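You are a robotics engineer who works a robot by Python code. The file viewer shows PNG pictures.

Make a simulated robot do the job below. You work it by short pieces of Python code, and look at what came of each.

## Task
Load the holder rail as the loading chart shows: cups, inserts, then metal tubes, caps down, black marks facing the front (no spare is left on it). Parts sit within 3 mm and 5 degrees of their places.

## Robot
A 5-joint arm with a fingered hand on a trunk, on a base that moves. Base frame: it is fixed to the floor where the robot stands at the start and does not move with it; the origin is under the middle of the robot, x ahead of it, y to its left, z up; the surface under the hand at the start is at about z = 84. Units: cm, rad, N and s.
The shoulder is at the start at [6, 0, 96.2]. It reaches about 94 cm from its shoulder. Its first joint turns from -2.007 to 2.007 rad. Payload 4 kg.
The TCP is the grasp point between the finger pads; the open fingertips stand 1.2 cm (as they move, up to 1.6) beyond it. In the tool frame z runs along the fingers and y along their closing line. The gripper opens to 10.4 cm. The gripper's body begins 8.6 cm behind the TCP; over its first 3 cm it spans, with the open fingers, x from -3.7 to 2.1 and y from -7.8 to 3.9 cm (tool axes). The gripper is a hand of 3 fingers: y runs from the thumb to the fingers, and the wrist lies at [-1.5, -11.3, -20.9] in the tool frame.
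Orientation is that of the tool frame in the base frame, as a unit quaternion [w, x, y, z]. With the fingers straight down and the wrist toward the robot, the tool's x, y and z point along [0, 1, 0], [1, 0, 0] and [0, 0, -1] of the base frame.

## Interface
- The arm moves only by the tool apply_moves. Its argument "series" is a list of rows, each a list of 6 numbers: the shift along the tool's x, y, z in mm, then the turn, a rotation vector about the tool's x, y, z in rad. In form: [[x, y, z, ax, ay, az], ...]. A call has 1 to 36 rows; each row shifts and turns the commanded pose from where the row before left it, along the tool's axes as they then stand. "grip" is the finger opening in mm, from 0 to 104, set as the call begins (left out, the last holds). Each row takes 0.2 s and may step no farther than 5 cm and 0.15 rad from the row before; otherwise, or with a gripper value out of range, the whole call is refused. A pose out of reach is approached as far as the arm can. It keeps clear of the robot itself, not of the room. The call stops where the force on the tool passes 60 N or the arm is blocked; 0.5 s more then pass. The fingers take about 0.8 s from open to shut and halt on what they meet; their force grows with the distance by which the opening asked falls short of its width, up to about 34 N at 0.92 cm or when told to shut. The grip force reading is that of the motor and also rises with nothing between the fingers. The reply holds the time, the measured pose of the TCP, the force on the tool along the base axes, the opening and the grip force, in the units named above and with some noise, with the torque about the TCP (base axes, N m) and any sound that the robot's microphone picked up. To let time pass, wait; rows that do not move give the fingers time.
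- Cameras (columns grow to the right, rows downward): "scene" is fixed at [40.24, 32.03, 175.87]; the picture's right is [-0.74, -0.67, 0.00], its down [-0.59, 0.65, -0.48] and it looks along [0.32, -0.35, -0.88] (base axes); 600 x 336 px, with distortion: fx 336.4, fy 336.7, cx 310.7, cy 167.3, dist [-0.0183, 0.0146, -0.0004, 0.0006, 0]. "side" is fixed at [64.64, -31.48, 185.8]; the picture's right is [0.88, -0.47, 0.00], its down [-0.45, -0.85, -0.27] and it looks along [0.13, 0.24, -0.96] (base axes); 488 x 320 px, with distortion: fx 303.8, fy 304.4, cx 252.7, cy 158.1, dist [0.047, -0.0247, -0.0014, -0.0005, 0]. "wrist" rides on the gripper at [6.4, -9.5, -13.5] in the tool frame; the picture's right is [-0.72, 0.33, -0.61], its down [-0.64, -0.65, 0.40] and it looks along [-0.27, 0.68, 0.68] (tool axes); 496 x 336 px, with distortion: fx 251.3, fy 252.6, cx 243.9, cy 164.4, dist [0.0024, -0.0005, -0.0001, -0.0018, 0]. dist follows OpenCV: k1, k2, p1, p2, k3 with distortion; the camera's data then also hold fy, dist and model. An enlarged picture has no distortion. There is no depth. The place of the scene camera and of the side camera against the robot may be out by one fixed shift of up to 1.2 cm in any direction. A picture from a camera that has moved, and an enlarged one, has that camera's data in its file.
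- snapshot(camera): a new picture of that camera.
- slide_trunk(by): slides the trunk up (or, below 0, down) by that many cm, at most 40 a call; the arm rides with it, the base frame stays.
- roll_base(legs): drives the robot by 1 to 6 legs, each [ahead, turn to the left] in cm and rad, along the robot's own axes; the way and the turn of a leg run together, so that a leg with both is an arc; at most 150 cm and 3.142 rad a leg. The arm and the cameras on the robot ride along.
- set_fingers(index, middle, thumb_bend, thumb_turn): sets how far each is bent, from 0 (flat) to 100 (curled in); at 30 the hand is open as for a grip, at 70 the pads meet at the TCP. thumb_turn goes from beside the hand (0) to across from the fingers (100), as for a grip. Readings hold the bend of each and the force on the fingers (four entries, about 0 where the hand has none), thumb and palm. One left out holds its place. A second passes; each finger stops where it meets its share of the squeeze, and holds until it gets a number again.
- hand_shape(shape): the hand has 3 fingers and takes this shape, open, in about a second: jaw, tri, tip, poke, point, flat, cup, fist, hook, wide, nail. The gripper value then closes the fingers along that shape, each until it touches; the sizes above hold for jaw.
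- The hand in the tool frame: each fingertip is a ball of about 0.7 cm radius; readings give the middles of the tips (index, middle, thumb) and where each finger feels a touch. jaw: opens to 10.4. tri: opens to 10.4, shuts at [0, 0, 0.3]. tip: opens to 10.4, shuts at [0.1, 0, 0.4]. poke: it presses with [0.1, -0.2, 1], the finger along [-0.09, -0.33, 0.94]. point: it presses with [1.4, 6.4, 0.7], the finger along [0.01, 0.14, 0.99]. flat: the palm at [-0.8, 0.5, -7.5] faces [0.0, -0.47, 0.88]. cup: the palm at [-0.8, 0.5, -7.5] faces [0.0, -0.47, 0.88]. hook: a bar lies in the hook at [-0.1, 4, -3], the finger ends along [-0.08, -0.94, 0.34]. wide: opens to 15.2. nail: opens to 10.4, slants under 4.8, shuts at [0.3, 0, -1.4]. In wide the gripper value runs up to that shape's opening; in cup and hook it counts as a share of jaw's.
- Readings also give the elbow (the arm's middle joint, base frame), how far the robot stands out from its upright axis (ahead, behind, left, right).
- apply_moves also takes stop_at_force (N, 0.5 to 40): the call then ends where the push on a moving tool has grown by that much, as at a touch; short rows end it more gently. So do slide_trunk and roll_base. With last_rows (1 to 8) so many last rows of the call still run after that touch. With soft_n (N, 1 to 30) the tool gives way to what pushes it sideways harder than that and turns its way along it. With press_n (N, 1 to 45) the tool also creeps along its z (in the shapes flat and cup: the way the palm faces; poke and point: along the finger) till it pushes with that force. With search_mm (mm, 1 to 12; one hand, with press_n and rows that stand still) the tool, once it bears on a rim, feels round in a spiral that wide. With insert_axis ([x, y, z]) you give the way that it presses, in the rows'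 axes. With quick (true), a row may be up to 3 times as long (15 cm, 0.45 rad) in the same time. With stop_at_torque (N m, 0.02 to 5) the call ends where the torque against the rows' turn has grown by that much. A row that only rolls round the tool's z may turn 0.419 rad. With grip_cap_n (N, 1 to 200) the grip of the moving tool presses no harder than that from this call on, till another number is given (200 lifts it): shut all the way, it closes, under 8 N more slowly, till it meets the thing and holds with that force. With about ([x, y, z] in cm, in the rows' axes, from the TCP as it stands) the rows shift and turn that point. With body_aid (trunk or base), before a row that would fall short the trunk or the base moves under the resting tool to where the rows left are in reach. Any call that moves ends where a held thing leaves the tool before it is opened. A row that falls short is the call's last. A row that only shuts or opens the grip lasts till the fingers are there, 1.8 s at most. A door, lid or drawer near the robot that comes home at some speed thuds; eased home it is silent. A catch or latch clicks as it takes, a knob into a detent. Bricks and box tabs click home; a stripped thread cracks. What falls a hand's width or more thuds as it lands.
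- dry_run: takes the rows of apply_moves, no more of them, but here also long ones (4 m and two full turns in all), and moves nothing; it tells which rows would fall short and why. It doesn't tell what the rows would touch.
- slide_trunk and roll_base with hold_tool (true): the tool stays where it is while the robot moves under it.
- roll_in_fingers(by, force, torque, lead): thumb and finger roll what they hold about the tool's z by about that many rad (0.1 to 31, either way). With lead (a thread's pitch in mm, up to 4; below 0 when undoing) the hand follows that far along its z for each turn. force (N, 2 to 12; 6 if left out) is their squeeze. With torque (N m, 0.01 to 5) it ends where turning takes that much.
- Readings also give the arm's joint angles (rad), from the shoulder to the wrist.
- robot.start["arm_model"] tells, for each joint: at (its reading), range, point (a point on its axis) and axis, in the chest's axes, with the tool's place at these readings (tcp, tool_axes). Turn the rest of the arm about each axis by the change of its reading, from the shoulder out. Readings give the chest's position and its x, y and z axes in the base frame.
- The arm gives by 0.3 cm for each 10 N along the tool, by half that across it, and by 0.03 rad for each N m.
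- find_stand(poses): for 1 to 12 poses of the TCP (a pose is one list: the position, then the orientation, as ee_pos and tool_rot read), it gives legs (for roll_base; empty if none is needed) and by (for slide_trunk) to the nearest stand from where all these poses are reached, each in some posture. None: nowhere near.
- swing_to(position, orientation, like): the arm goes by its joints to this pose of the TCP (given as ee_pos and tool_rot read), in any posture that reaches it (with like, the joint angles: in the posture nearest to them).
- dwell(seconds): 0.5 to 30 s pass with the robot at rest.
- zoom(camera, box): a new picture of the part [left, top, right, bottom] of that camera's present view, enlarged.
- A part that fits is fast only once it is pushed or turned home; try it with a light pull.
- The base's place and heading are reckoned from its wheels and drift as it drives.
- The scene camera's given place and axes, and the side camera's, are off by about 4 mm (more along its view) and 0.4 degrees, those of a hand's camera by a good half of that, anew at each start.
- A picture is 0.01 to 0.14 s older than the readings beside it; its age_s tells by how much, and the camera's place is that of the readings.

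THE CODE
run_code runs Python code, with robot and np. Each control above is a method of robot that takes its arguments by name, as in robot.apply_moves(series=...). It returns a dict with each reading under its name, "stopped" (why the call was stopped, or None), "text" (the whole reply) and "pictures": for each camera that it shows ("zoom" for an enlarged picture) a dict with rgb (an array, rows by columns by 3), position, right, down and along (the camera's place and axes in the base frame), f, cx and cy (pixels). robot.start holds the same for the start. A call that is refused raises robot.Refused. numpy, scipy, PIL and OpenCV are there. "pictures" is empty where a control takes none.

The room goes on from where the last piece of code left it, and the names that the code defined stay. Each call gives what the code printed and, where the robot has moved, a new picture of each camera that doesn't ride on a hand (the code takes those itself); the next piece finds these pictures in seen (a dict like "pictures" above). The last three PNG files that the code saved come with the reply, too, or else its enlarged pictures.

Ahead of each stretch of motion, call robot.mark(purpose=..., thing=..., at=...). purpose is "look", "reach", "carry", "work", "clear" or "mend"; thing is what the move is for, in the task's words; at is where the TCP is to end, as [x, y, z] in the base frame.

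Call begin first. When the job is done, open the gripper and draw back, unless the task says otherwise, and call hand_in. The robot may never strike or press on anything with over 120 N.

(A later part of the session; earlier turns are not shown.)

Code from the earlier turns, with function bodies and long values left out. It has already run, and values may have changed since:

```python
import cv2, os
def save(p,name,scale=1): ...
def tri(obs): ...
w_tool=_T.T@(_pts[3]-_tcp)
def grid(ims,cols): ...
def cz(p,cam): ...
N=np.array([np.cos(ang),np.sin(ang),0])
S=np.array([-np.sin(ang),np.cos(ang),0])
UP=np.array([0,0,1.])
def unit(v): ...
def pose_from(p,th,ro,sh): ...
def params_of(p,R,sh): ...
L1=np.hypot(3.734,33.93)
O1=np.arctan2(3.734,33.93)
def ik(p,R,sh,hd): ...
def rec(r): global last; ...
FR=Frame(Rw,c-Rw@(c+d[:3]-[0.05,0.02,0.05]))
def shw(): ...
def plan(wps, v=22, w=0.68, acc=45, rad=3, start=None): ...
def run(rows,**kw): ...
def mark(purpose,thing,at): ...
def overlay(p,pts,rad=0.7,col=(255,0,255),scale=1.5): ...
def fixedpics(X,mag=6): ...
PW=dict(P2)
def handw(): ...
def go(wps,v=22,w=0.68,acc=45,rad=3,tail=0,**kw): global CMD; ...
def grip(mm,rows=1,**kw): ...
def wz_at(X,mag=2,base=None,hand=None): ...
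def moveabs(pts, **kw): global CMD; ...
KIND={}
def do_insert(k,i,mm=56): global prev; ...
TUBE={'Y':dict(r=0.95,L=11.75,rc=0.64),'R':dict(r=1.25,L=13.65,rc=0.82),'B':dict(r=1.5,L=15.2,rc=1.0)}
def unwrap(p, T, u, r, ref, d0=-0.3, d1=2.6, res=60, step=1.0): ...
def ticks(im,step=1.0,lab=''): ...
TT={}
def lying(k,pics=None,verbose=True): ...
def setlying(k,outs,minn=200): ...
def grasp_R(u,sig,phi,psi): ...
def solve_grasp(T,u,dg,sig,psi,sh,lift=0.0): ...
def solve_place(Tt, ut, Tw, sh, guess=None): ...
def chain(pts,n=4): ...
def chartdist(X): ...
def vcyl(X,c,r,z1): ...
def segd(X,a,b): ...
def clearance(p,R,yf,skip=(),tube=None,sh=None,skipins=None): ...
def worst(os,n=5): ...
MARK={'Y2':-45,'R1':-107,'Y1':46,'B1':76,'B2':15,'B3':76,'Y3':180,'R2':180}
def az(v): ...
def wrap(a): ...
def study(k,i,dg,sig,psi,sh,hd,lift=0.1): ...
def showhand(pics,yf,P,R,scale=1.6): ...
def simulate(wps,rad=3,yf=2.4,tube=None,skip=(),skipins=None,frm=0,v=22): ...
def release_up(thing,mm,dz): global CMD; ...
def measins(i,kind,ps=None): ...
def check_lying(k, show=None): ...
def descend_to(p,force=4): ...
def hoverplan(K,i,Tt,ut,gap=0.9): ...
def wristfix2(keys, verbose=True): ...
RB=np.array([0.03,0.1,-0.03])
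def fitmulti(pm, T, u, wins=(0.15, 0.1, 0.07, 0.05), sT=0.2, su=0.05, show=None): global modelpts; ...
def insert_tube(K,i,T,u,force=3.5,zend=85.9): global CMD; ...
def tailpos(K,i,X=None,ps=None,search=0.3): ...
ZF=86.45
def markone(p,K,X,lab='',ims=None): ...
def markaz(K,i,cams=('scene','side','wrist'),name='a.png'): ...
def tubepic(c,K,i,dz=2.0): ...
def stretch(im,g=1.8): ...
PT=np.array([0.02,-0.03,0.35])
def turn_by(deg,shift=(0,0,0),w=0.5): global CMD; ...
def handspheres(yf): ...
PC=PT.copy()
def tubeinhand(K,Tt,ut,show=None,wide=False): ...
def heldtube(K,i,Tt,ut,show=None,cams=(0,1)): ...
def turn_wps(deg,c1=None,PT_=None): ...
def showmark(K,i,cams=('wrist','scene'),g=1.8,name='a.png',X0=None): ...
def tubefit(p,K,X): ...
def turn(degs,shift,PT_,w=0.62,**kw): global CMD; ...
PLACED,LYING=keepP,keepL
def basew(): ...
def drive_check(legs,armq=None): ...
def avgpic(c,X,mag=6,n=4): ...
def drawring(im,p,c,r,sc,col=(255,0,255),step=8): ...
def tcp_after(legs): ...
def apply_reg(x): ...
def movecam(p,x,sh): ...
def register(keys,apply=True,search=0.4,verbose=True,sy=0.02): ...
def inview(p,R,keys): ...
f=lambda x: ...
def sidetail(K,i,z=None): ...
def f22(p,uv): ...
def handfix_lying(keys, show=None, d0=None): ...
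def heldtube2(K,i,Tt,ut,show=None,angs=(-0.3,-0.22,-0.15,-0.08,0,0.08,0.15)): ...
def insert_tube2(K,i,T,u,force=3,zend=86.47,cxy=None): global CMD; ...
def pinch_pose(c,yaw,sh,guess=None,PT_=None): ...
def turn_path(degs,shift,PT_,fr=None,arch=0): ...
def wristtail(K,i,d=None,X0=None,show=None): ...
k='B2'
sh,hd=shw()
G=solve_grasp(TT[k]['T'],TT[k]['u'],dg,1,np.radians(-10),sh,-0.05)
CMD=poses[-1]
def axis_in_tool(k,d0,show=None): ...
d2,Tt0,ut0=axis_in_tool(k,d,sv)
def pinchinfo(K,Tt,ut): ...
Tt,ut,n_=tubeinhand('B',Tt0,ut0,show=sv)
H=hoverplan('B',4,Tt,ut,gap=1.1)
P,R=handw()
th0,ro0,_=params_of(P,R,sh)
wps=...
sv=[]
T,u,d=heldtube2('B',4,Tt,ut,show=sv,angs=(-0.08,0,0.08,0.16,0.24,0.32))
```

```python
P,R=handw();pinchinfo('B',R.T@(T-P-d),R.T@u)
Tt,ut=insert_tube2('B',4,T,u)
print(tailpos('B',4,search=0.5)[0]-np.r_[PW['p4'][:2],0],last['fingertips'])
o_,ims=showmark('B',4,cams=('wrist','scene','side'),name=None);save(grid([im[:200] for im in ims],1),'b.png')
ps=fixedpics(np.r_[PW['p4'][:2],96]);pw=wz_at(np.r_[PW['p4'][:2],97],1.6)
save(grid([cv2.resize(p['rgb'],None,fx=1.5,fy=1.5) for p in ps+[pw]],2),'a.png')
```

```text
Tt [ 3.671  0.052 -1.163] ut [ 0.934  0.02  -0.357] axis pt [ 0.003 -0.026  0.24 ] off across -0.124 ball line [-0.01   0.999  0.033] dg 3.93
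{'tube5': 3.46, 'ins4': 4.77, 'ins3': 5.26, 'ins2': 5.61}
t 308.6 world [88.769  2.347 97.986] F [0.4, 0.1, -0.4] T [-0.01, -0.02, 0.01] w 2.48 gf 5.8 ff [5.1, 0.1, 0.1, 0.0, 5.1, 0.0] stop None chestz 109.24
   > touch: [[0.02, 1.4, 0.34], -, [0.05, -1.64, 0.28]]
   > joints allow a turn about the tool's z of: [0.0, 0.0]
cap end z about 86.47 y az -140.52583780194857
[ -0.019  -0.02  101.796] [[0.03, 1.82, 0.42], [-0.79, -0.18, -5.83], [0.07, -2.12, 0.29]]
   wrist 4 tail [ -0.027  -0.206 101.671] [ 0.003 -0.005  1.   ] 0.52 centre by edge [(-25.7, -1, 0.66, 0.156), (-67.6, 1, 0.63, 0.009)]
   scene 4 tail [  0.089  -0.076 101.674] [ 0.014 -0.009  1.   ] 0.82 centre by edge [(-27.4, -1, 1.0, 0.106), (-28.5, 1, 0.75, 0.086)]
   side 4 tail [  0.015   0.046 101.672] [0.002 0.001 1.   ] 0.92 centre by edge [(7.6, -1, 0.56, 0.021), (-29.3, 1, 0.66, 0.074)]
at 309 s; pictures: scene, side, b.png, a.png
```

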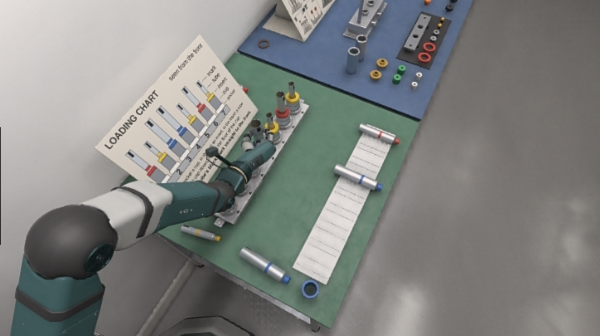

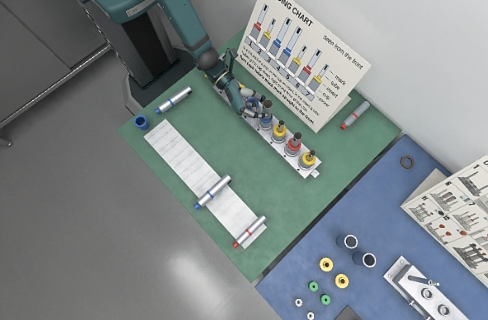

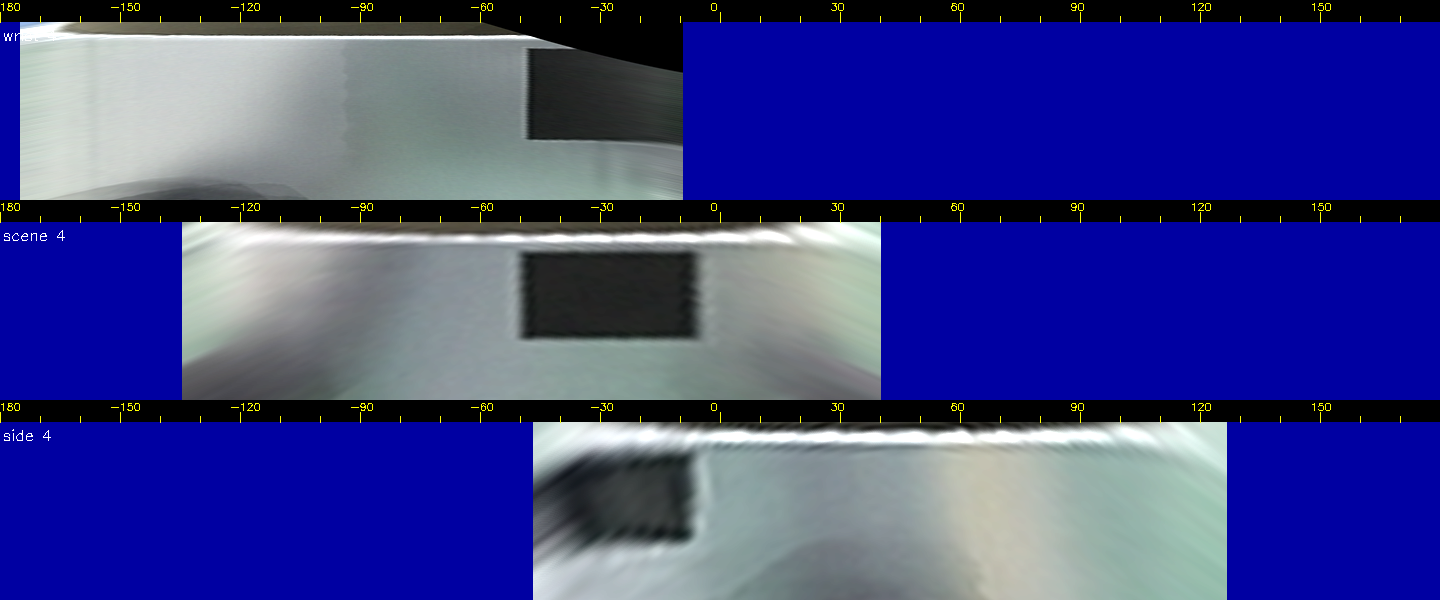

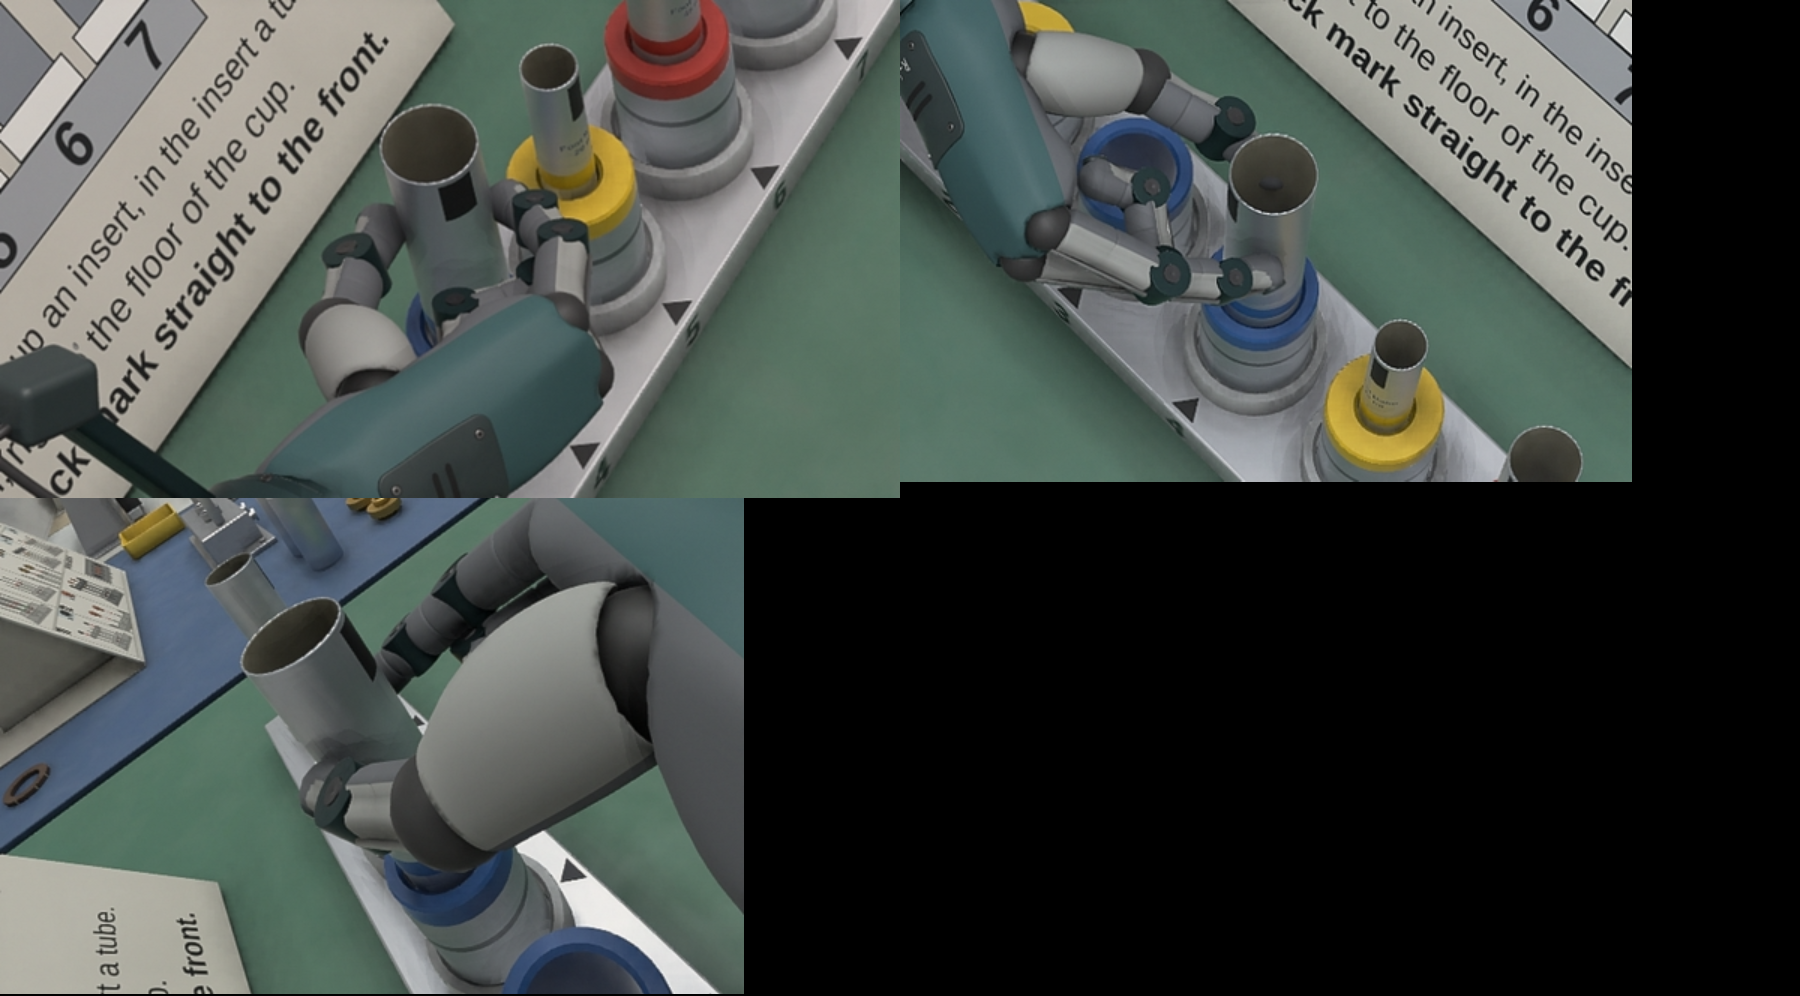

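```python
YV=unit(np.array([-0.0,1,0.02]));PTB=np.array([0.03,-0.13,0.32])
def owntube(wps,K,i,yf):
    H_=handspheres(yf);sh,hd=shw();out=[]
    for o in wps:
        R=pose_from(*o,sh);X=o[0]+H_[:,:3]@R.T;dd=vcyl(X,PW['p%d'%i],TUBE[K]['r'],ZF+TUBE[K]['L'])-H_[:,3];out.append((round(float(az(R[:,1]))),round(float(dd[13:26].min()),2),round(float(dd[np.r_[3:13,30:39,42:len(dd)]].min()),2)))
    return out
wps=turn_path([31],(0,0,-0.05),PTB);print(owntube(wps,'B',4,2.1));rows=simulate(wps,rad=0.5,yf=1.9)
```

```text
[(-138, 1.52, 0.49), (-136, 1.35, 0.46), (-133, 1.18, 0.44), (-131, 1.02, 0.43), (-128, 0.86, 0.42), (-126, 0.71, 0.4), (-123, 0.56, 0.38), (-121, 0.42, 0.35), (-118, 0.29, 0.33), (-116, 0.14, 0.32), (-114, 0.0, 0.3), (-111, -0.13, 0.29), (-109, -0.27, 0.27)]
rows 11 max step 0.4 0.136 {'tube5': 2.27, 'ins4': 4.76, 'ins3': 5.33, 'ins5': 5.35, 'ins2': 5.76, 'ins1': 5.84}
at 309 s; pictures: none, as the robot has not moved
```

```python
P,R=handw();dd_=np.array([0.0,0.0,0.0])
def f15(p,uv): return (p,(np.array(uv)+.5)/1.5-.5)
for nm,u1,u2 in(('mid DIP',(455,300),(252,187)),('idx DIP',(535,205),(333,275)),('idx PIP',(563,235),(272,273)),('thumb IP',(348,250),(334,117))):
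    X,e=tri([f15(ps[0],u1),f15(ps[1],u2)]);print(nm,R.T@(X-P),round(e,2))
print(last['bend'])
ims=[]
for p in ps:
    pts=[P+R@np.array(t) for t in last['fingertips']]+[P+R@h[:3] for h in handspheres(1.85)[13:22:2]]
    ims.append(overlay(p,pts,rad=0.75,scale=2))
save(grid(ims,1),'a.png')
```

```text
mid DIP [ 0.028 -0.049 -4.201] 0.0
idx DIP [ 0.896  2.84  -1.166] 0.06
idx PIP [ 1.165  3.526 -3.477] 0.06
thumb IP [ 1.031 -3.019 -1.886] 0.01
[61.0, 100.0, 59.0, 100.0]
at 309 s; pictures: a.png
```

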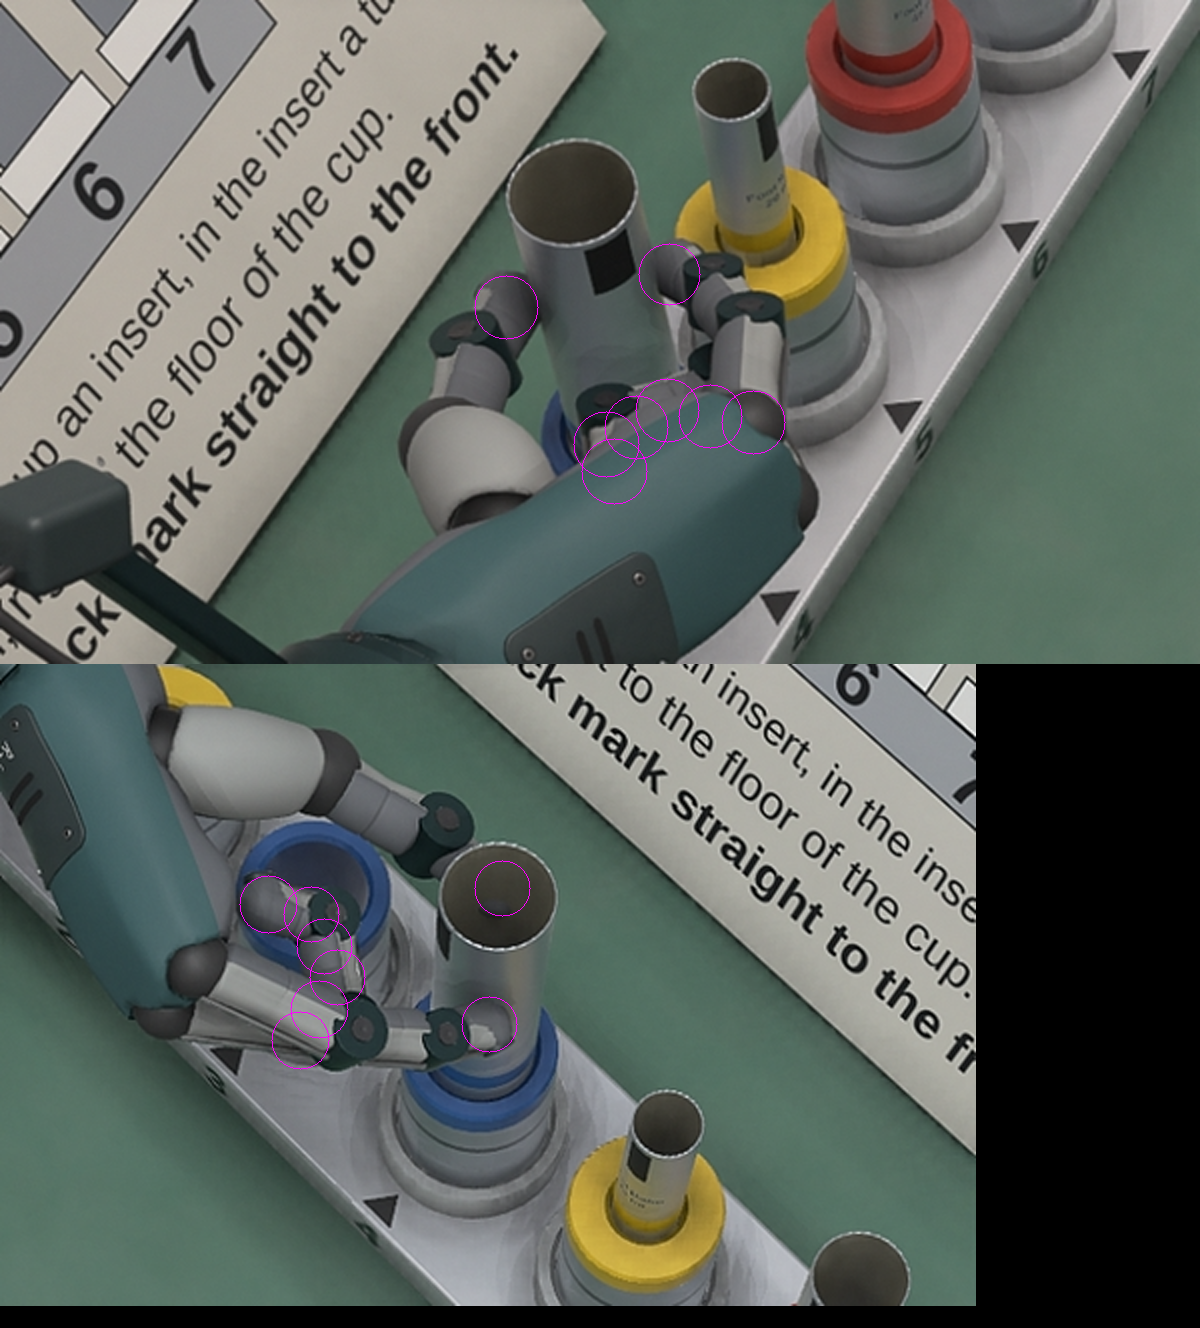

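```python
for o in turn_path([31],(0,0,0),PTB)[6:]:
    R_=pose_from(*o,sh);ut_=R_.T@UP;Q=np.array([[0.03,-0.05,-3.55],[0.1,1.3,-3.3],[0.03,-0.05,-4.2]])-PTB
    al=Q@ut_;ac=np.linalg.norm(Q-np.outer(al,ut_),axis=1)
    print(az(R_@YV).round(1),'beta',np.degrees(np.arctan2(ut_[0],-ut_[2])).round(1),'gap',(ac-1.5).round(2),(al-3.93).round(2))
```

```text
-122.8 beta 31.1 gap [0.5  0.77 0.84] [-0.62 -0.77 -0.06]
-120.4 beta 28.2 gap [0.33 0.65 0.64] [-0.52 -0.68  0.05]
-118.0 beta 25.5 gap [0.17 0.53 0.45] [-0.44 -0.61  0.15]
-115.6 beta 23.0 gap [0.01 0.42 0.27] [-0.37 -0.55  0.23]
-113.2 beta 20.7 gap [-0.13  0.33  0.09] [-0.31 -0.49  0.3 ]
-110.8 beta 18.4 gap [-0.28  0.24 -0.07] [-0.26 -0.45  0.36]
-108.5 beta 16.3 gap [-0.41  0.16 -0.23] [-0.21 -0.41  0.41]
at 309 s; pictures: none, as the robot has not moved
```

```python
CAMP={c:cz(seen[c],c)['position'] for c in('scene','side')}
def occl(p,R,yf,X,C):
    H_=handspheres(yf);Y=p+H_[:,:3]@R.T;rr=H_[:,3];sh,hd=shw();w=p+R@w_tool;j,D=ik(p,R,sh,hd);dv=w-sh;r2=np.hypot(dv[0],dv[1]);a1=j[1]+O1
    el=sh+L1*np.r_[np.sin(a1)*dv[:2]/r2,np.cos(a1)];Y=np.vstack([Y,np.linspace(w,el,12)]);rr=np.r_[rr,np.full(12,5.5)]
    return float((segd(Y,X,C)-rr).min())
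def markvis(K,i,ya,dg,guess=(2.3,0.7)):
    r_=TUBE[K]['r'];zt=ZF+TUBE[K]['L'];o=pinch_pose(np.r_[PW['p%d'%i][:2],zt-dg],ya,sh,guess,PT);R=pose_from(*o,sh);out={}
    for c,a_ in(('scene',180-22.5),('side',180+22.5),('side',180-22.5)):
        X=np.r_[PW['p%d'%i][:2],zt-0.75]+r_*(np.cos(np.radians(a_))*N+np.sin(np.radians(a_))*S);out[c+str(int(a_))]=round(occl(o[0],R,r_+0.5,X,CAMP[c]),1)
    return out
for ya in(-135,-125,-118,-112,-106,-100,-94,-88,-80,-70,-60): print(ya,markvis('B',4,ya,1.9))
```

```text
-135 {'scene157': 0.3, 'side202': 0.4, 'side157': 1.2}
-125 {'scene157': -2.5, 'side202': 0.1, 'side157': -0.1}
-118 {'scene157': -1.6, 'side202': -0.9, 'side157': -1.1}
-112 {'scene157': -0.6, 'side202': -0.2, 'side157': -0.6}
-106 {'scene157': 0.1, 'side202': -0.7, 'side157': -0.8}
-100 {'scene157': 0.6, 'side202': -0.8, 'side157': -0.6}
-94 {'scene157': 1.1, 'side202': -0.2, 'side157': -0.1}
-88 {'scene157': 1.3, 'side202': 0.3, 'side157': 0.6}
-80 {'scene157': 1.1, 'side202': 0.9, 'side157': 1.1}
-70 {'scene157': 0.9, 'side202': 1.6, 'side157': 0.9}
-60 {'scene157': 0.8, 'side202': 1.8, 'side157': 0.8}
at 309 s; pictures: none, as the robot has not moved
```

```python
YV=np.array([0,1.,0]);PLACED[4]='B'
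P,R=handw();Tm=np.r_[PW['p4'][:2],101.65]
d=np.r_[PW['p4'][:2]+[0.0,0.0],0]-np.r_[(P+R@PTB)[:2],0];print('d from the held tube',d)
d=0.5*d+0.5*np.array([-0.15,-0.03,0]);c0=P+R@PT;c1=Tm-1.9*UP-d;y0=az(R[:,1]);g=params_of(P,R,sh)[:2];wps=[]
for t in np.linspace(0,1,9)[1:]:
    o=pinch_pose(c0+min(1,1.5*t)*(c1-c0),y0+t**1.5*(-124-y0),sh,g,PT);g=o[1:];wps.append(o)
print(owntube(wps,'B',4,2.75))
mark('reach','blue tube in pocket 4',wps[-1][0])
rows,poses=plan(wps,w=0.62,rad=0.5,start=CMD);r=run([[0]*6]*2+rows,grip=40);CMD=poses[-1]
def centrecheck(K,i,dg):
    T,u,q,d,pw=wristtail(K,i);P,R=handw();c=R.T@(T-dg*u-P-d);n=np.cross(R.T@UP,[0,1,0]);m=np.mean([last['fingertips'][j] for j in(0,2)],0)
    print('tail',T-np.r_[PW['p%d'%i][:2],0],u,round(q,2),'d',d,'axis in tool',c,'off across',round((c-PT)@n,3),'y',round(c[1]-PT[1],2));return T,u,d,pw,R@(n*((c-PT)@n)+np.array([0,c[1]-PT[1],0]))
T,u,d,pw,err=centrecheck('B',4,1.9);print(err,sidetail('B',4))
save(cv2.resize(pw['rgb'],None,fx=1.5,fy=1.5),'a.png')
```

```text
d from the held tube [-0.161 -0.094  0.   ]
[(-140, 1.62, 1.13), (-138, 1.53, 1.11), (-137, 1.41, 1.08), (-135, 1.26, 1.05), (-132, 1.1, 1.02), (-130, 0.99, 1.01), (-127, 0.9, 1.01), (-124, 0.83, 1.0)]
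t 311.7 world [88.92   2.197 99.956] F [0.2, 0.6, -0.4] T [-0.04, -0.02, -0.02] w 4.05 gf 0.1 ff [0.0, 0.0, 0.1, 0.0, 0.0, 0.0] stop None chestz 109.24
   > joints allow a turn about the tool's z of: [0.0, 0.0]
tail [ -0.069  -0.055 101.596] [ 0.011 -0.003  1.   ] 0.56 d [-0.043 -0.146 -0.052] axis in tool [-0.154  0.002  0.246] off across -0.203 y 0.03
[-0.202  0.034  0.   ] (array([ -0.077,  -0.087, 101.65 ]), 0.92)
at 312 s; pictures: scene, side, a.png
```

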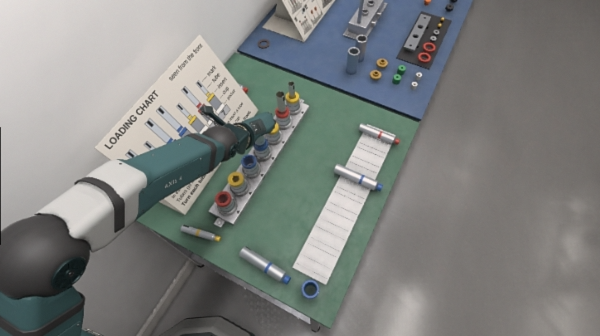

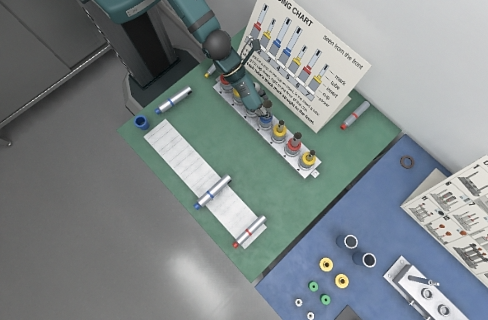

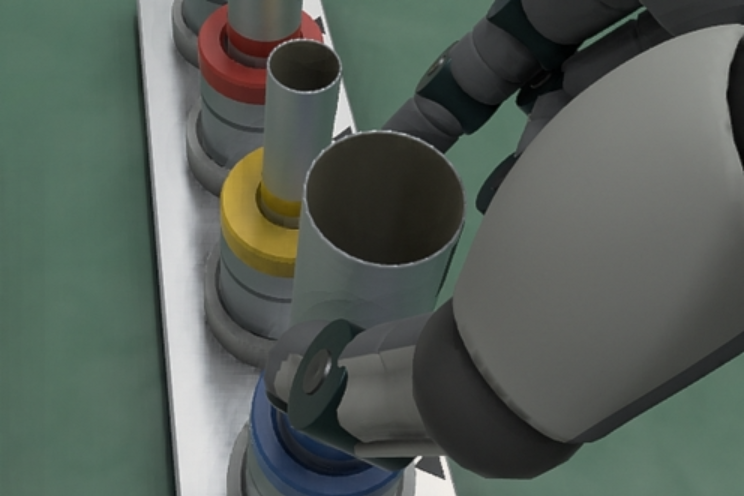

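```python
P,R=handw();r=moveabs([P+np.array([-0.15,0.03,0])]*5,grip=0,grip_cap_n=3.5)
print(last['fingertips'])
T,u,d,pw,err=centrecheck('B',4,1.9);print(sidetail('B',4))
o_,ims=showmark('B',4,cams=('side',),name=None);save(grid([im[:200] for im in ims],1),'b.png')
```

```text
t 313.2 world [ 88.754   2.286 100.016] F [-0.6, -0.1, 0.0] T [0.01, 0.0, 0.0] w 2.64 gf 3.8 ff [3.1, 0.1, 0.0, 0.0, 3.1, 0.0] stop None chestz 109.24
   > mean force: [-0.41, -0.16, 0.2]
   > touch: [[0.09, 1.33, 0.41], -, [-0.09, -1.5, 0.21]]
   > joints allow a turn about the tool's z of: [0.0, 0.0]
[[0.0, 1.73, 0.43], [-0.84, -0.32, -5.18], [0.07, -2.17, 0.37]]
tail [ -0.127   0.119 101.645] [-0.004  0.009  1.   ] 0.95 d [-0.06  -0.088  0.008] axis in tool [-0.065 -0.101  0.312] off across -0.092 y -0.07
(array([ -0.076,   0.158, 101.65 ]), 0.92)
   side 4 tail [ -0.09    0.178 101.665] [-0.004  0.011  1.   ] 0.91 centre by edge [(-4.0, -1, 0.35, 0.011), (-27.4, 1, 0.67, 0.02)]
at 313 s; pictures: scene, side, b.png
```

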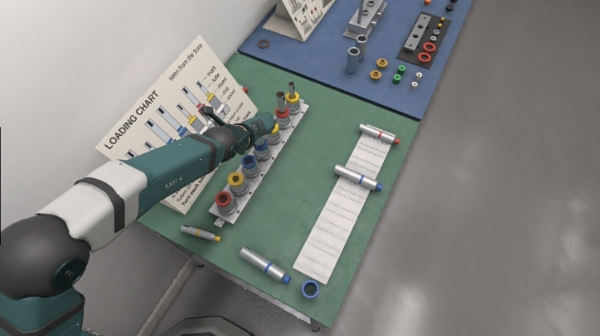

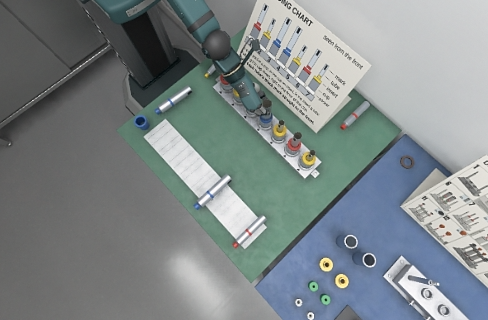

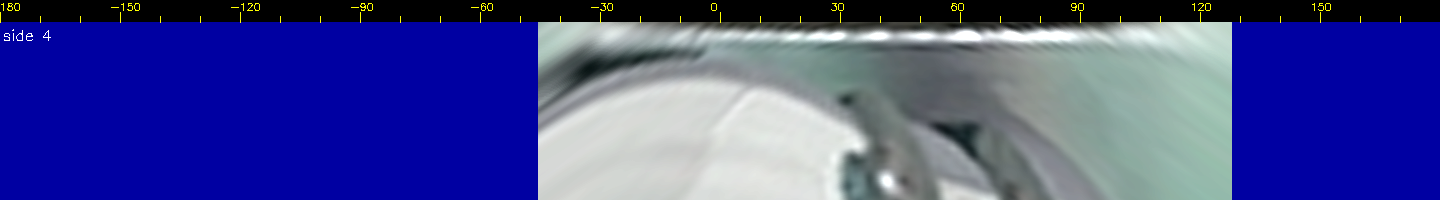

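```python
PTB=np.array([0.0,-0.12,0.34])
wps=turn_path([29.5],(0.08,-0.12,0),PTB);print(owntube(wps,'B',4,2.0)[-3:]);rows=simulate(wps,rad=0.5,yf=1.9,skip=(4,))
mark('work','blue tube in pocket 4',wps[-1][0])
r=turn([29.5,27.0],(0.08,-0.12,0),PTB,w=0.55)
T,u,d,pw,err=centrecheck('B',4,1.9)
o_,ims=showmark('B',4,cams=('scene','side'),name=None);save(grid([im[:200] for im in ims],1),'b.png')
ps=fixedpics(np.r_[PW['p4'][:2],96])
save(grid([cv2.resize(p['rgb'],None,fx=1.5,fy=1.5) for p in ps+[pw]],2),'a.png')
```

```text
[(-100, 0.95, 0.11), (-97, 0.98, 0.09), (-95, 1.01, 0.08)]
rows 9 max step 0.5 0.122 {'tube5': 3.12, 'ins4': 6.87, 'ins5': 7.23, 'ins3': 7.29, 'tube6': 7.67, 'ins6': 11.04}
t 316.3 world [ 89.097   1.969 100.306] F [-0.2, 0.2, -0.3] T [0.0, -0.01, -0.01] w 2.68 gf 3.4 ff [3.1, 0.1, 0.0, 0.0, 3.2, 0.0] stop None chestz 109.24
   > touch: [[0.02, 1.31, 0.36], -, [-0.04, -1.53, 0.22]]
   > joints allow a turn about the tool's z of: [0.0, 0.0]
tail [  0.044  -0.215 101.664] [ 0.014 -0.022  1.   ] 0.55 d [-0.118 -0.107  0.192] axis in tool [0.002 0.014 0.517] off across 0.001 y 0.04
   scene 4 tail [  0.158  -0.111 101.658] [ 0.014 -0.014  1.   ] 0.24 centre by edge [(-0.6, -1, 0.9, 0.098), (-2.7, 1, 0.37, 0.04)]
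   side 4 tail [ -0.451   0.21  101.626] [-0.054  0.015  0.998] 0.08 centre by edge [(93.9, -1, 0.9, 0.077), (10.9, 1, 0.97, 0.041)]
at 316 s; pictures: scene, side, b.png, a.png
```

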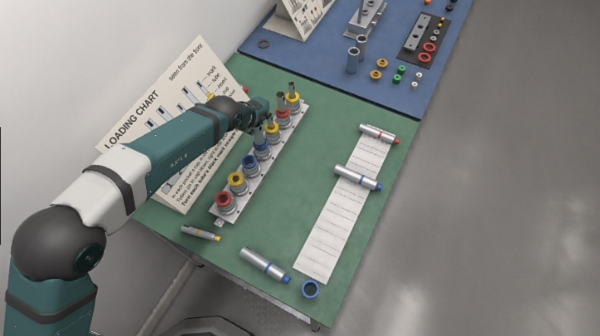

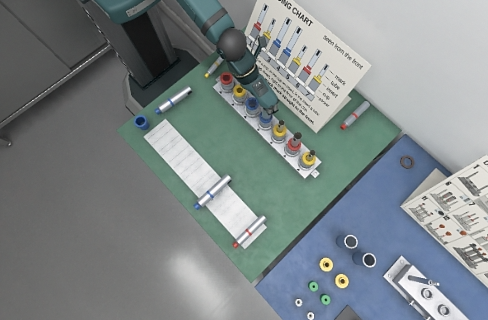

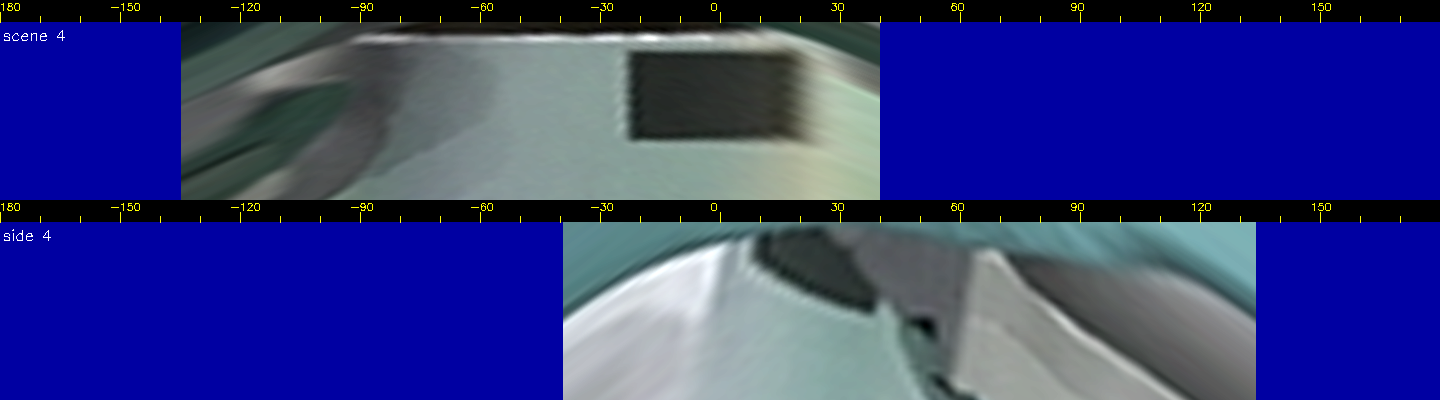

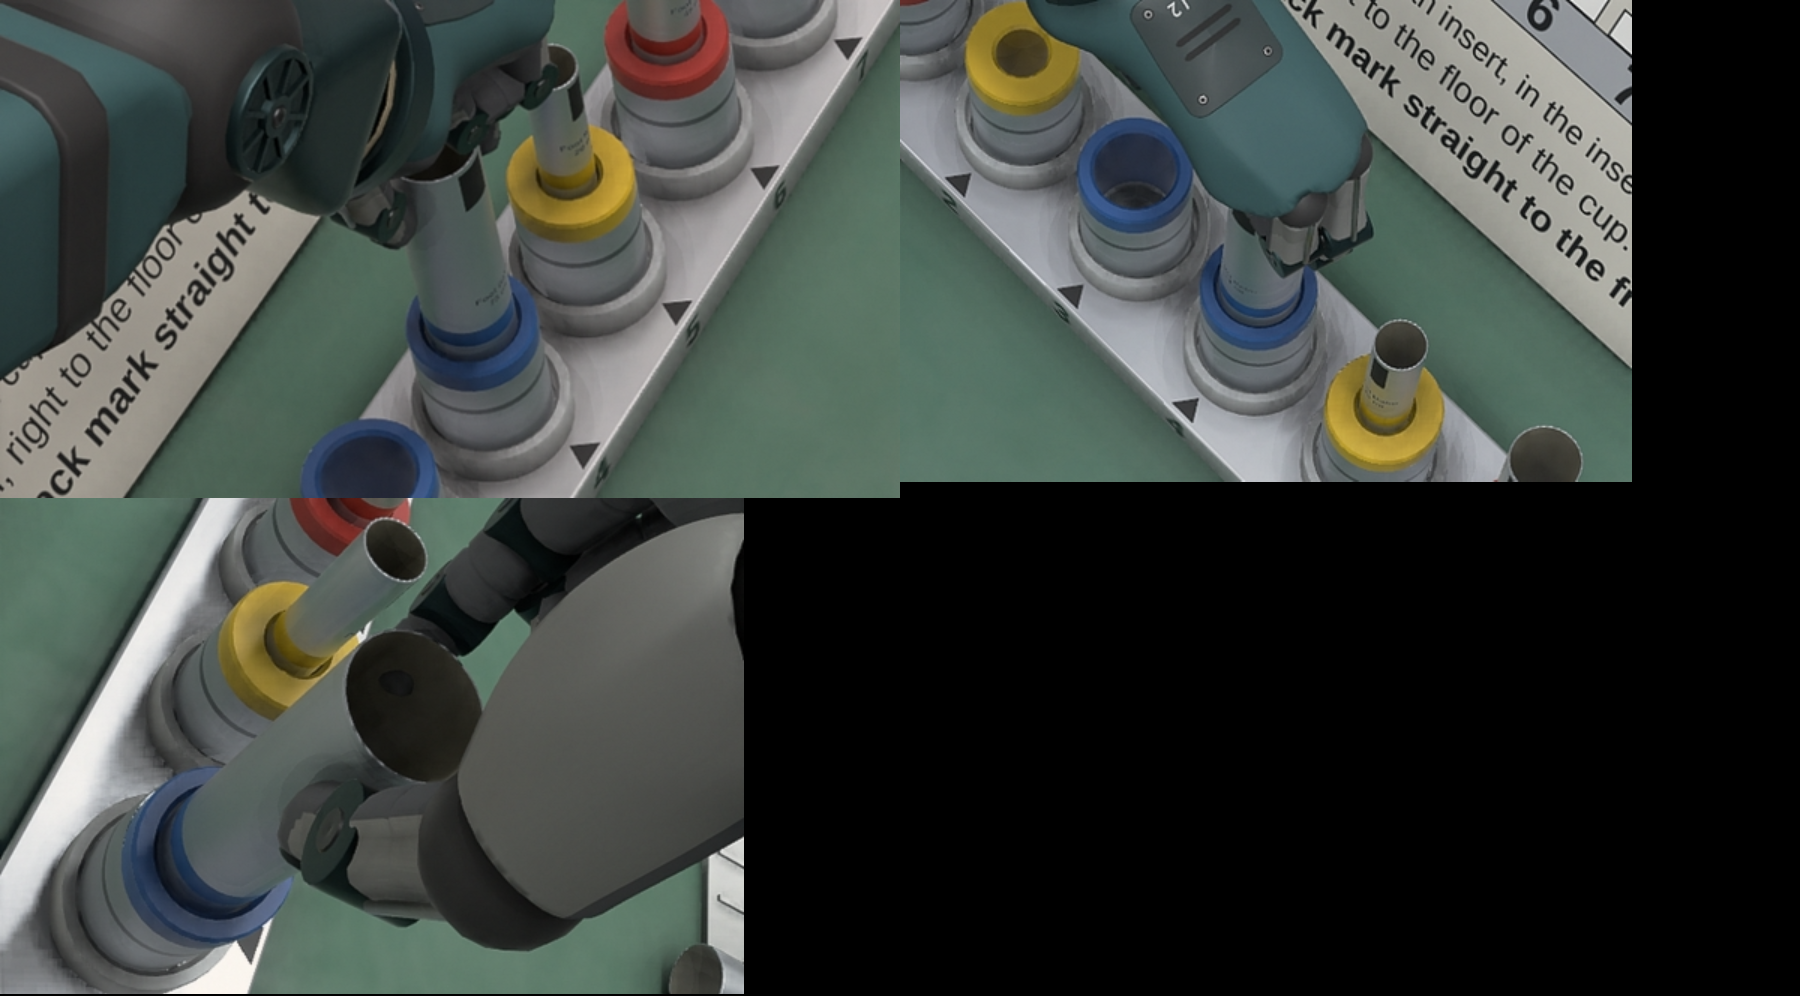

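```python
P,R=handw();mark('clear','blue tube in pocket 4',P+3.5*UP)
r=grip(40,rows=1)
T,u,d,pw,err=centrecheck('B',4,1.9)
o_,ims=showmark('B',4,cams=('scene',),name=None)
ps=[avgpic(c,TT['B1']['T']-2*TT['B1']['u'],6,2) for c in('scene','side')];ims=[]
for p in ps:
    im,vis=unwrap(p,TT['B1']['T'],TT['B1']['u'],1.5,UP,d1=3,res=40,step=0.25);ims.append(ticks(im,0.25,'B1'))
ps=[avgpic(c,TT['Y1']['T']-2*TT['Y1']['u'],6,2) for c in('scene','side')]
for p in ps:
    im,vis=unwrap(p,TT['Y1']['T'],TT['Y1']['u'],.95,UP,d1=3,res=40,step=0.25);ims.append(ticks(im,0.25,'Y1'))
ps=[avgpic(c,TT['B3']['T']-2*TT['B3']['u'],6,2) for c in('scene','side')]
for p in ps:
    im,vis=unwrap(p,TT['B3']['T'],TT['B3']['u'],1.5,UP,d1=3,res=40,step=0.25);ims.append(ticks(im,0.25,'B3'))
save(grid(ims,1),'b.png')
for dg,psi in((3.9,0),(3.9,10),(3.9,16),(3.9,20),(3.9,24),(2.5,24)):
    G,Pl=study('B1',3,dg,1,psi,sh,hd,-0.0);print('    y az',az(Pl['R'][:,1]).round(1))
for dg,psi in((3.0,20),(3.0,30)):
    study('B3',3,dg,1,psi,sh,hd,-0.0)
```

```text
t 317.5 world [ 89.077   1.968 100.306] F [-0.1, 0.6, -1.3] T [-0.02, -0.03, 0.0] w 4.02 gf 0.0 ff [0.0, 0.0, 0.1, 0.1, 0.0, 0.0] stop None chestz 109.24
   > mean force: [-0.01, -0.19, 0.17]
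   > joints allow a turn about the tool's z of: [0.0, 0.0]
tail [ -0.098   0.088 101.623] [ 0.001 -0.003  1.   ] 0.61 d [-0.137 -0.109  0.204] axis in tool [-0.064 -0.265  0.564] off across -0.058 y -0.24
   scene 4 tail [ -0.159   0.168 101.671] [0.    0.002 1.   ] 0.28 centre by edge [(2.1, -1, 0.88, 0.096), (0.2, 1, 0.33, 0.03)]
B1 -> 3 phi 8.1 pick (array([ 0.279,  0.372,  2.46 , -0.35 , -0.233]), np.float64(30.3)) place (array([ 0.008,  0.722,  2.129, -1.167,  1.485]), np.float64(40.2)) turn needed -24.0
   pick {'table': 0.71, 'Y1': 10.1, 'ins1': 10.5, 'b3': 13.48} place {'ins1': 2.64, 'tube4': 2.99, 'ins2': 4.49, 'ins3': 4.6, 'ins4': 5.74}
    y az -142.3
B1 -> 3 phi 6.1 pick (array([ 0.28 ,  0.383,  2.336, -0.058, -0.23 ]), np.float64(34.1)) place (array([ 0.008,  0.743,  2.124, -1.21 ,  1.506]), np.float64(40.4)) turn needed -14.0
   pick {'table': 0.21, 'Y1': 10.2, 'ins1': 10.26, 'b3': 13.37} place {'ins1': 2.15, 'tube4': 2.99, 'ins2': 4.21, 'ins3': 4.46, 'ins4': 5.75}
    y az -142.4
B1 -> 3 phi 4.9 pick (array([ 0.28 ,  0.408,  2.253,  0.107, -0.225]), np.float64(36.6)) place (array([ 0.007,  0.757,  2.119, -1.238,  1.52 ]), np.float64(40.5)) turn needed -8.0
   pick {'table': -0.09, 'ins1': 10.18, 'Y1': 10.25, 'b3': 13.31} place {'ins1': 1.84, 'tube4': 2.99, 'ins2': 4.03, 'ins3': 4.37, 'ins4': 5.75}
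    y az -142.5
B1 -> 3 phi 4.0 pick (array([ 0.281,  0.431,  2.195,  0.212, -0.22 ]), np.float64(38.3)) place (array([ 0.007,  0.766,  2.116, -1.256,  1.529]), np.float64(40.6)) turn needed -3.0
   pick {'table': -0.28, 'ins1': 10.18, 'Y1': 10.29, 'ins2': 13.18} place {'ins1': 1.62, 'tube4': 3.0, 'ins2': 3.9, 'ins3': 4.31, 'ins4': 5.75}
    y az -142.5
B1 -> 3 phi 3.1 pick (array([ 0.281,  0.459,  2.136,  0.315, -0.215]), np.float64(40.0)) place (array([ 0.007,  0.776,  2.113, -1.275,  1.539]), np.float64(40.7)) turn needed 1.0
   pick {'table': -0.47, 'ins1': 10.21, 'Y1': 10.32, 'ins2': 13.0} place {'ins1': 1.4, 'tube4': 3.0, 'ins2': 3.77, 'ins3': 4.25, 'ins4': 5.75}
    y az -142.5
B1 -> 3 phi 2.6 pick (array([ 0.251,  0.455,  2.143,  0.313, -0.18 ]), np.float64(39.8)) place (array([ 0.007,  0.741,  2.125, -1.259,  1.544]), np.float64(40.3)) turn needed 1.0
   pick {'table': -0.47, 'ins1': 8.9, 'Y1': 8.95, 'ins2': 11.89} place {'ins1': 2.51, 'tube4': 3.0, 'ins2': 4.83, 'ins3': 5.54, 'ins4': 7.01}
    y az -142.5
B3 -> 3 phi 6.1 pick (None, np.float64(74.44650956527175)) place (array([ 0.008,  0.718,  2.131, -1.194,  1.507]), np.float64(40.1)) turn needed -4.0
   pick {'table': 0.28, 'R2': 9.73, 'tube4': 13.8, 'tube5': 15.58} place {'ins1': 2.94, 'tube4': 2.99, 'ins2': 4.99, 'ins3': 5.3, 'ins4': 6.55}
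B3 -> 3 phi 2.5 pick (None, np.float64(78.85139078665127)) place (array([ 0.007,  0.756,  2.12 , -1.269,  1.544]), np.float64(40.5)) turn needed 7.0
   pick {'table': -0.18, 'R2': 9.2, 'tube4': 15.15, 'tube5': 15.98} place {'ins1': 2.05, 'tube4': 3.0, 'ins2': 4.41, 'ins3': 5.06, 'ins4': 6.56}
at 318 s; pictures: scene, side, b.png
```

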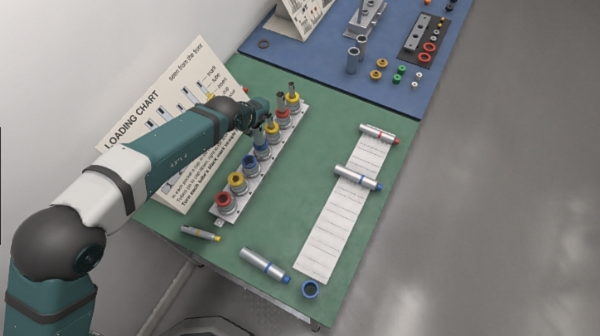

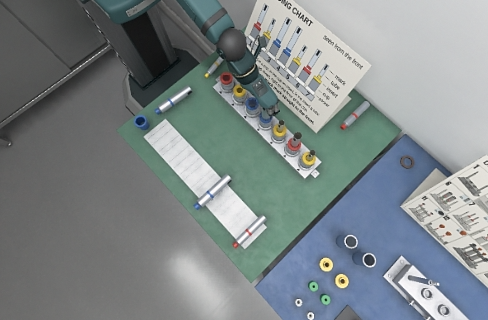

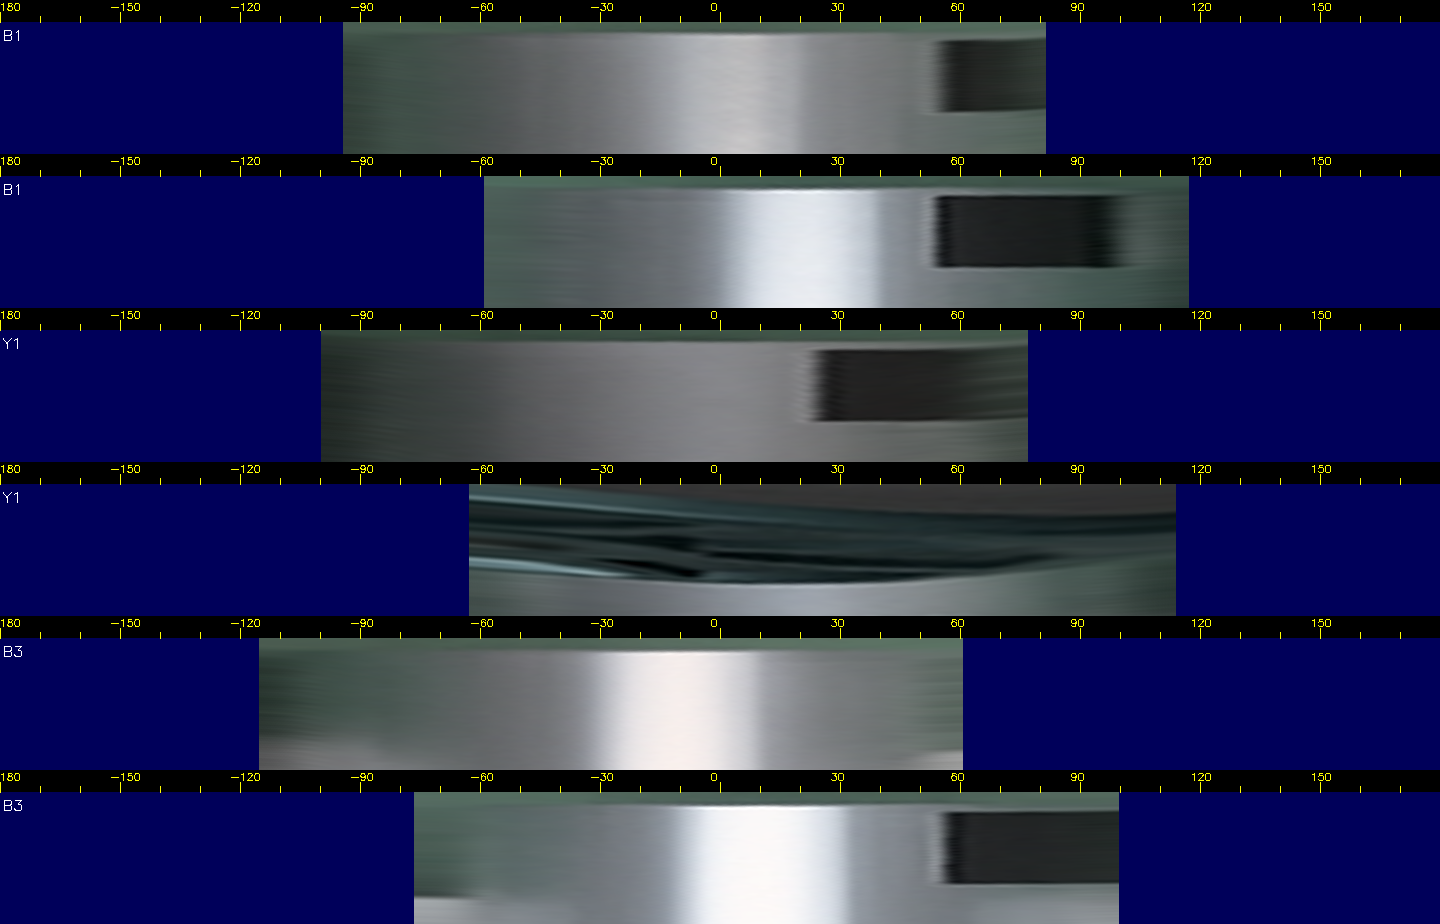

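```python
MARK['B1']=76.5;MARK['Y1']=46.5;k='B1';dg=3.6
sh,hd=shw();P,R=handw();th0,ro0,_=params_of(P,R,sh)
G=solve_grasp(TT[k]['T'],TT[k]['u'],dg,1,np.radians(7),sh,-0.02)
dpre=np.array([-0.4,0.05,0.0])
wps=[(P+5*UP,th0,ro0),(G['p']-dpre+13*UP,G['th'],G['ro']),(G['p']-dpre+2.4*UP,G['th'],G['ro'])]
rows=simulate(wps,rad=[2.0,8],yf=2.8)
mark('reach','blue tube',G['p'])
r=go(wps,rad=[2.0,8],grip=41)
sv=[];d=handfix_lying(['B1'],sv,d0=dpre);print('hand shift',d,'meas-cmd',FR.w(last['ee_pos'])-handw()[0]-RB)
P,R=handw();tp=np.array([P+d+R@np.array(t) for t in last['fingertips']])[[0,2]]
ps=fixedpics(P-1.5*UP)
save(grid([overlay(p,tp,rad=0.7,scale=1.5) for p in ps]+sv,2),'a.png')
for K,i in(('B',4),('Y',5)):
    print(i,tailpos(K,i)[0]-np.r_[PW['p%d'%i][:2],0]);showmark(K,i,cams=('scene','side'),name=None);measins(i,KIND['i%d'%i])
```

```text
rows 14 max step 35.1 0.04 {'tube4': 0.28, 'B1': 1.31, 'tube5': 2.59, 'table': 2.75, 'tube6': 7.14, 'ins4': 7.23}
t 320.9 world [67.892 26.204 88.136] F [-0.5, -0.3, -0.2] T [0.04, -0.01, -0.01] w 4.14 gf 0.1 ff [0.1, 0.0, 0.1, 0.1, 0.0, 0.0] stop None chestz 109.24
   > joints allow a turn about the tool's z of: [0.0, 0.0]
   B1 [0.017 0.027 0.023] along view -0.034 [121]
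hand shift [-0.414  0.033 -0.004] meas-cmd [-0.094 -0.169 -0.047]
4 [ -0.085   0.104 101.486]
   scene 4 tail [ -0.169   0.176 101.671] [-0.001  0.003  1.   ] 0.87 centre by edge [(2.2, -1, 0.88, 0.095), (0.2, 1, 0.33, 0.032)]
   side 4 tail [ -0.124   0.057 101.668] [0.001 0.    1.   ] 0.9 centre by edge [(1.3, -1, 0.46, 0.063), (-0.2, 1, 0.94, 0.1)]
insert 4 b []
5 [ 0.043  0.122 97.982]
   scene 5 tail [ 0.017  0.161 98.065] [ 0.006 -0.003  1.   ] 0.77 centre by edge [(2.0, -1, 0.85, 0.056), (-1.9, 1, 0.3, 0.016)]
   side 5 tail [ 0.034  0.115 98.06 ] [0.004 0.006 1.   ] 0.8 centre by edge [(0.9, -1, 0.58, 0.04), (-2.0, 1, 0.97, 0.084)]
insert 5 y [array([-0.001,  0.092]), array([0.003, 0.079])]
at 321 s; pictures: scene, side, a.png
```

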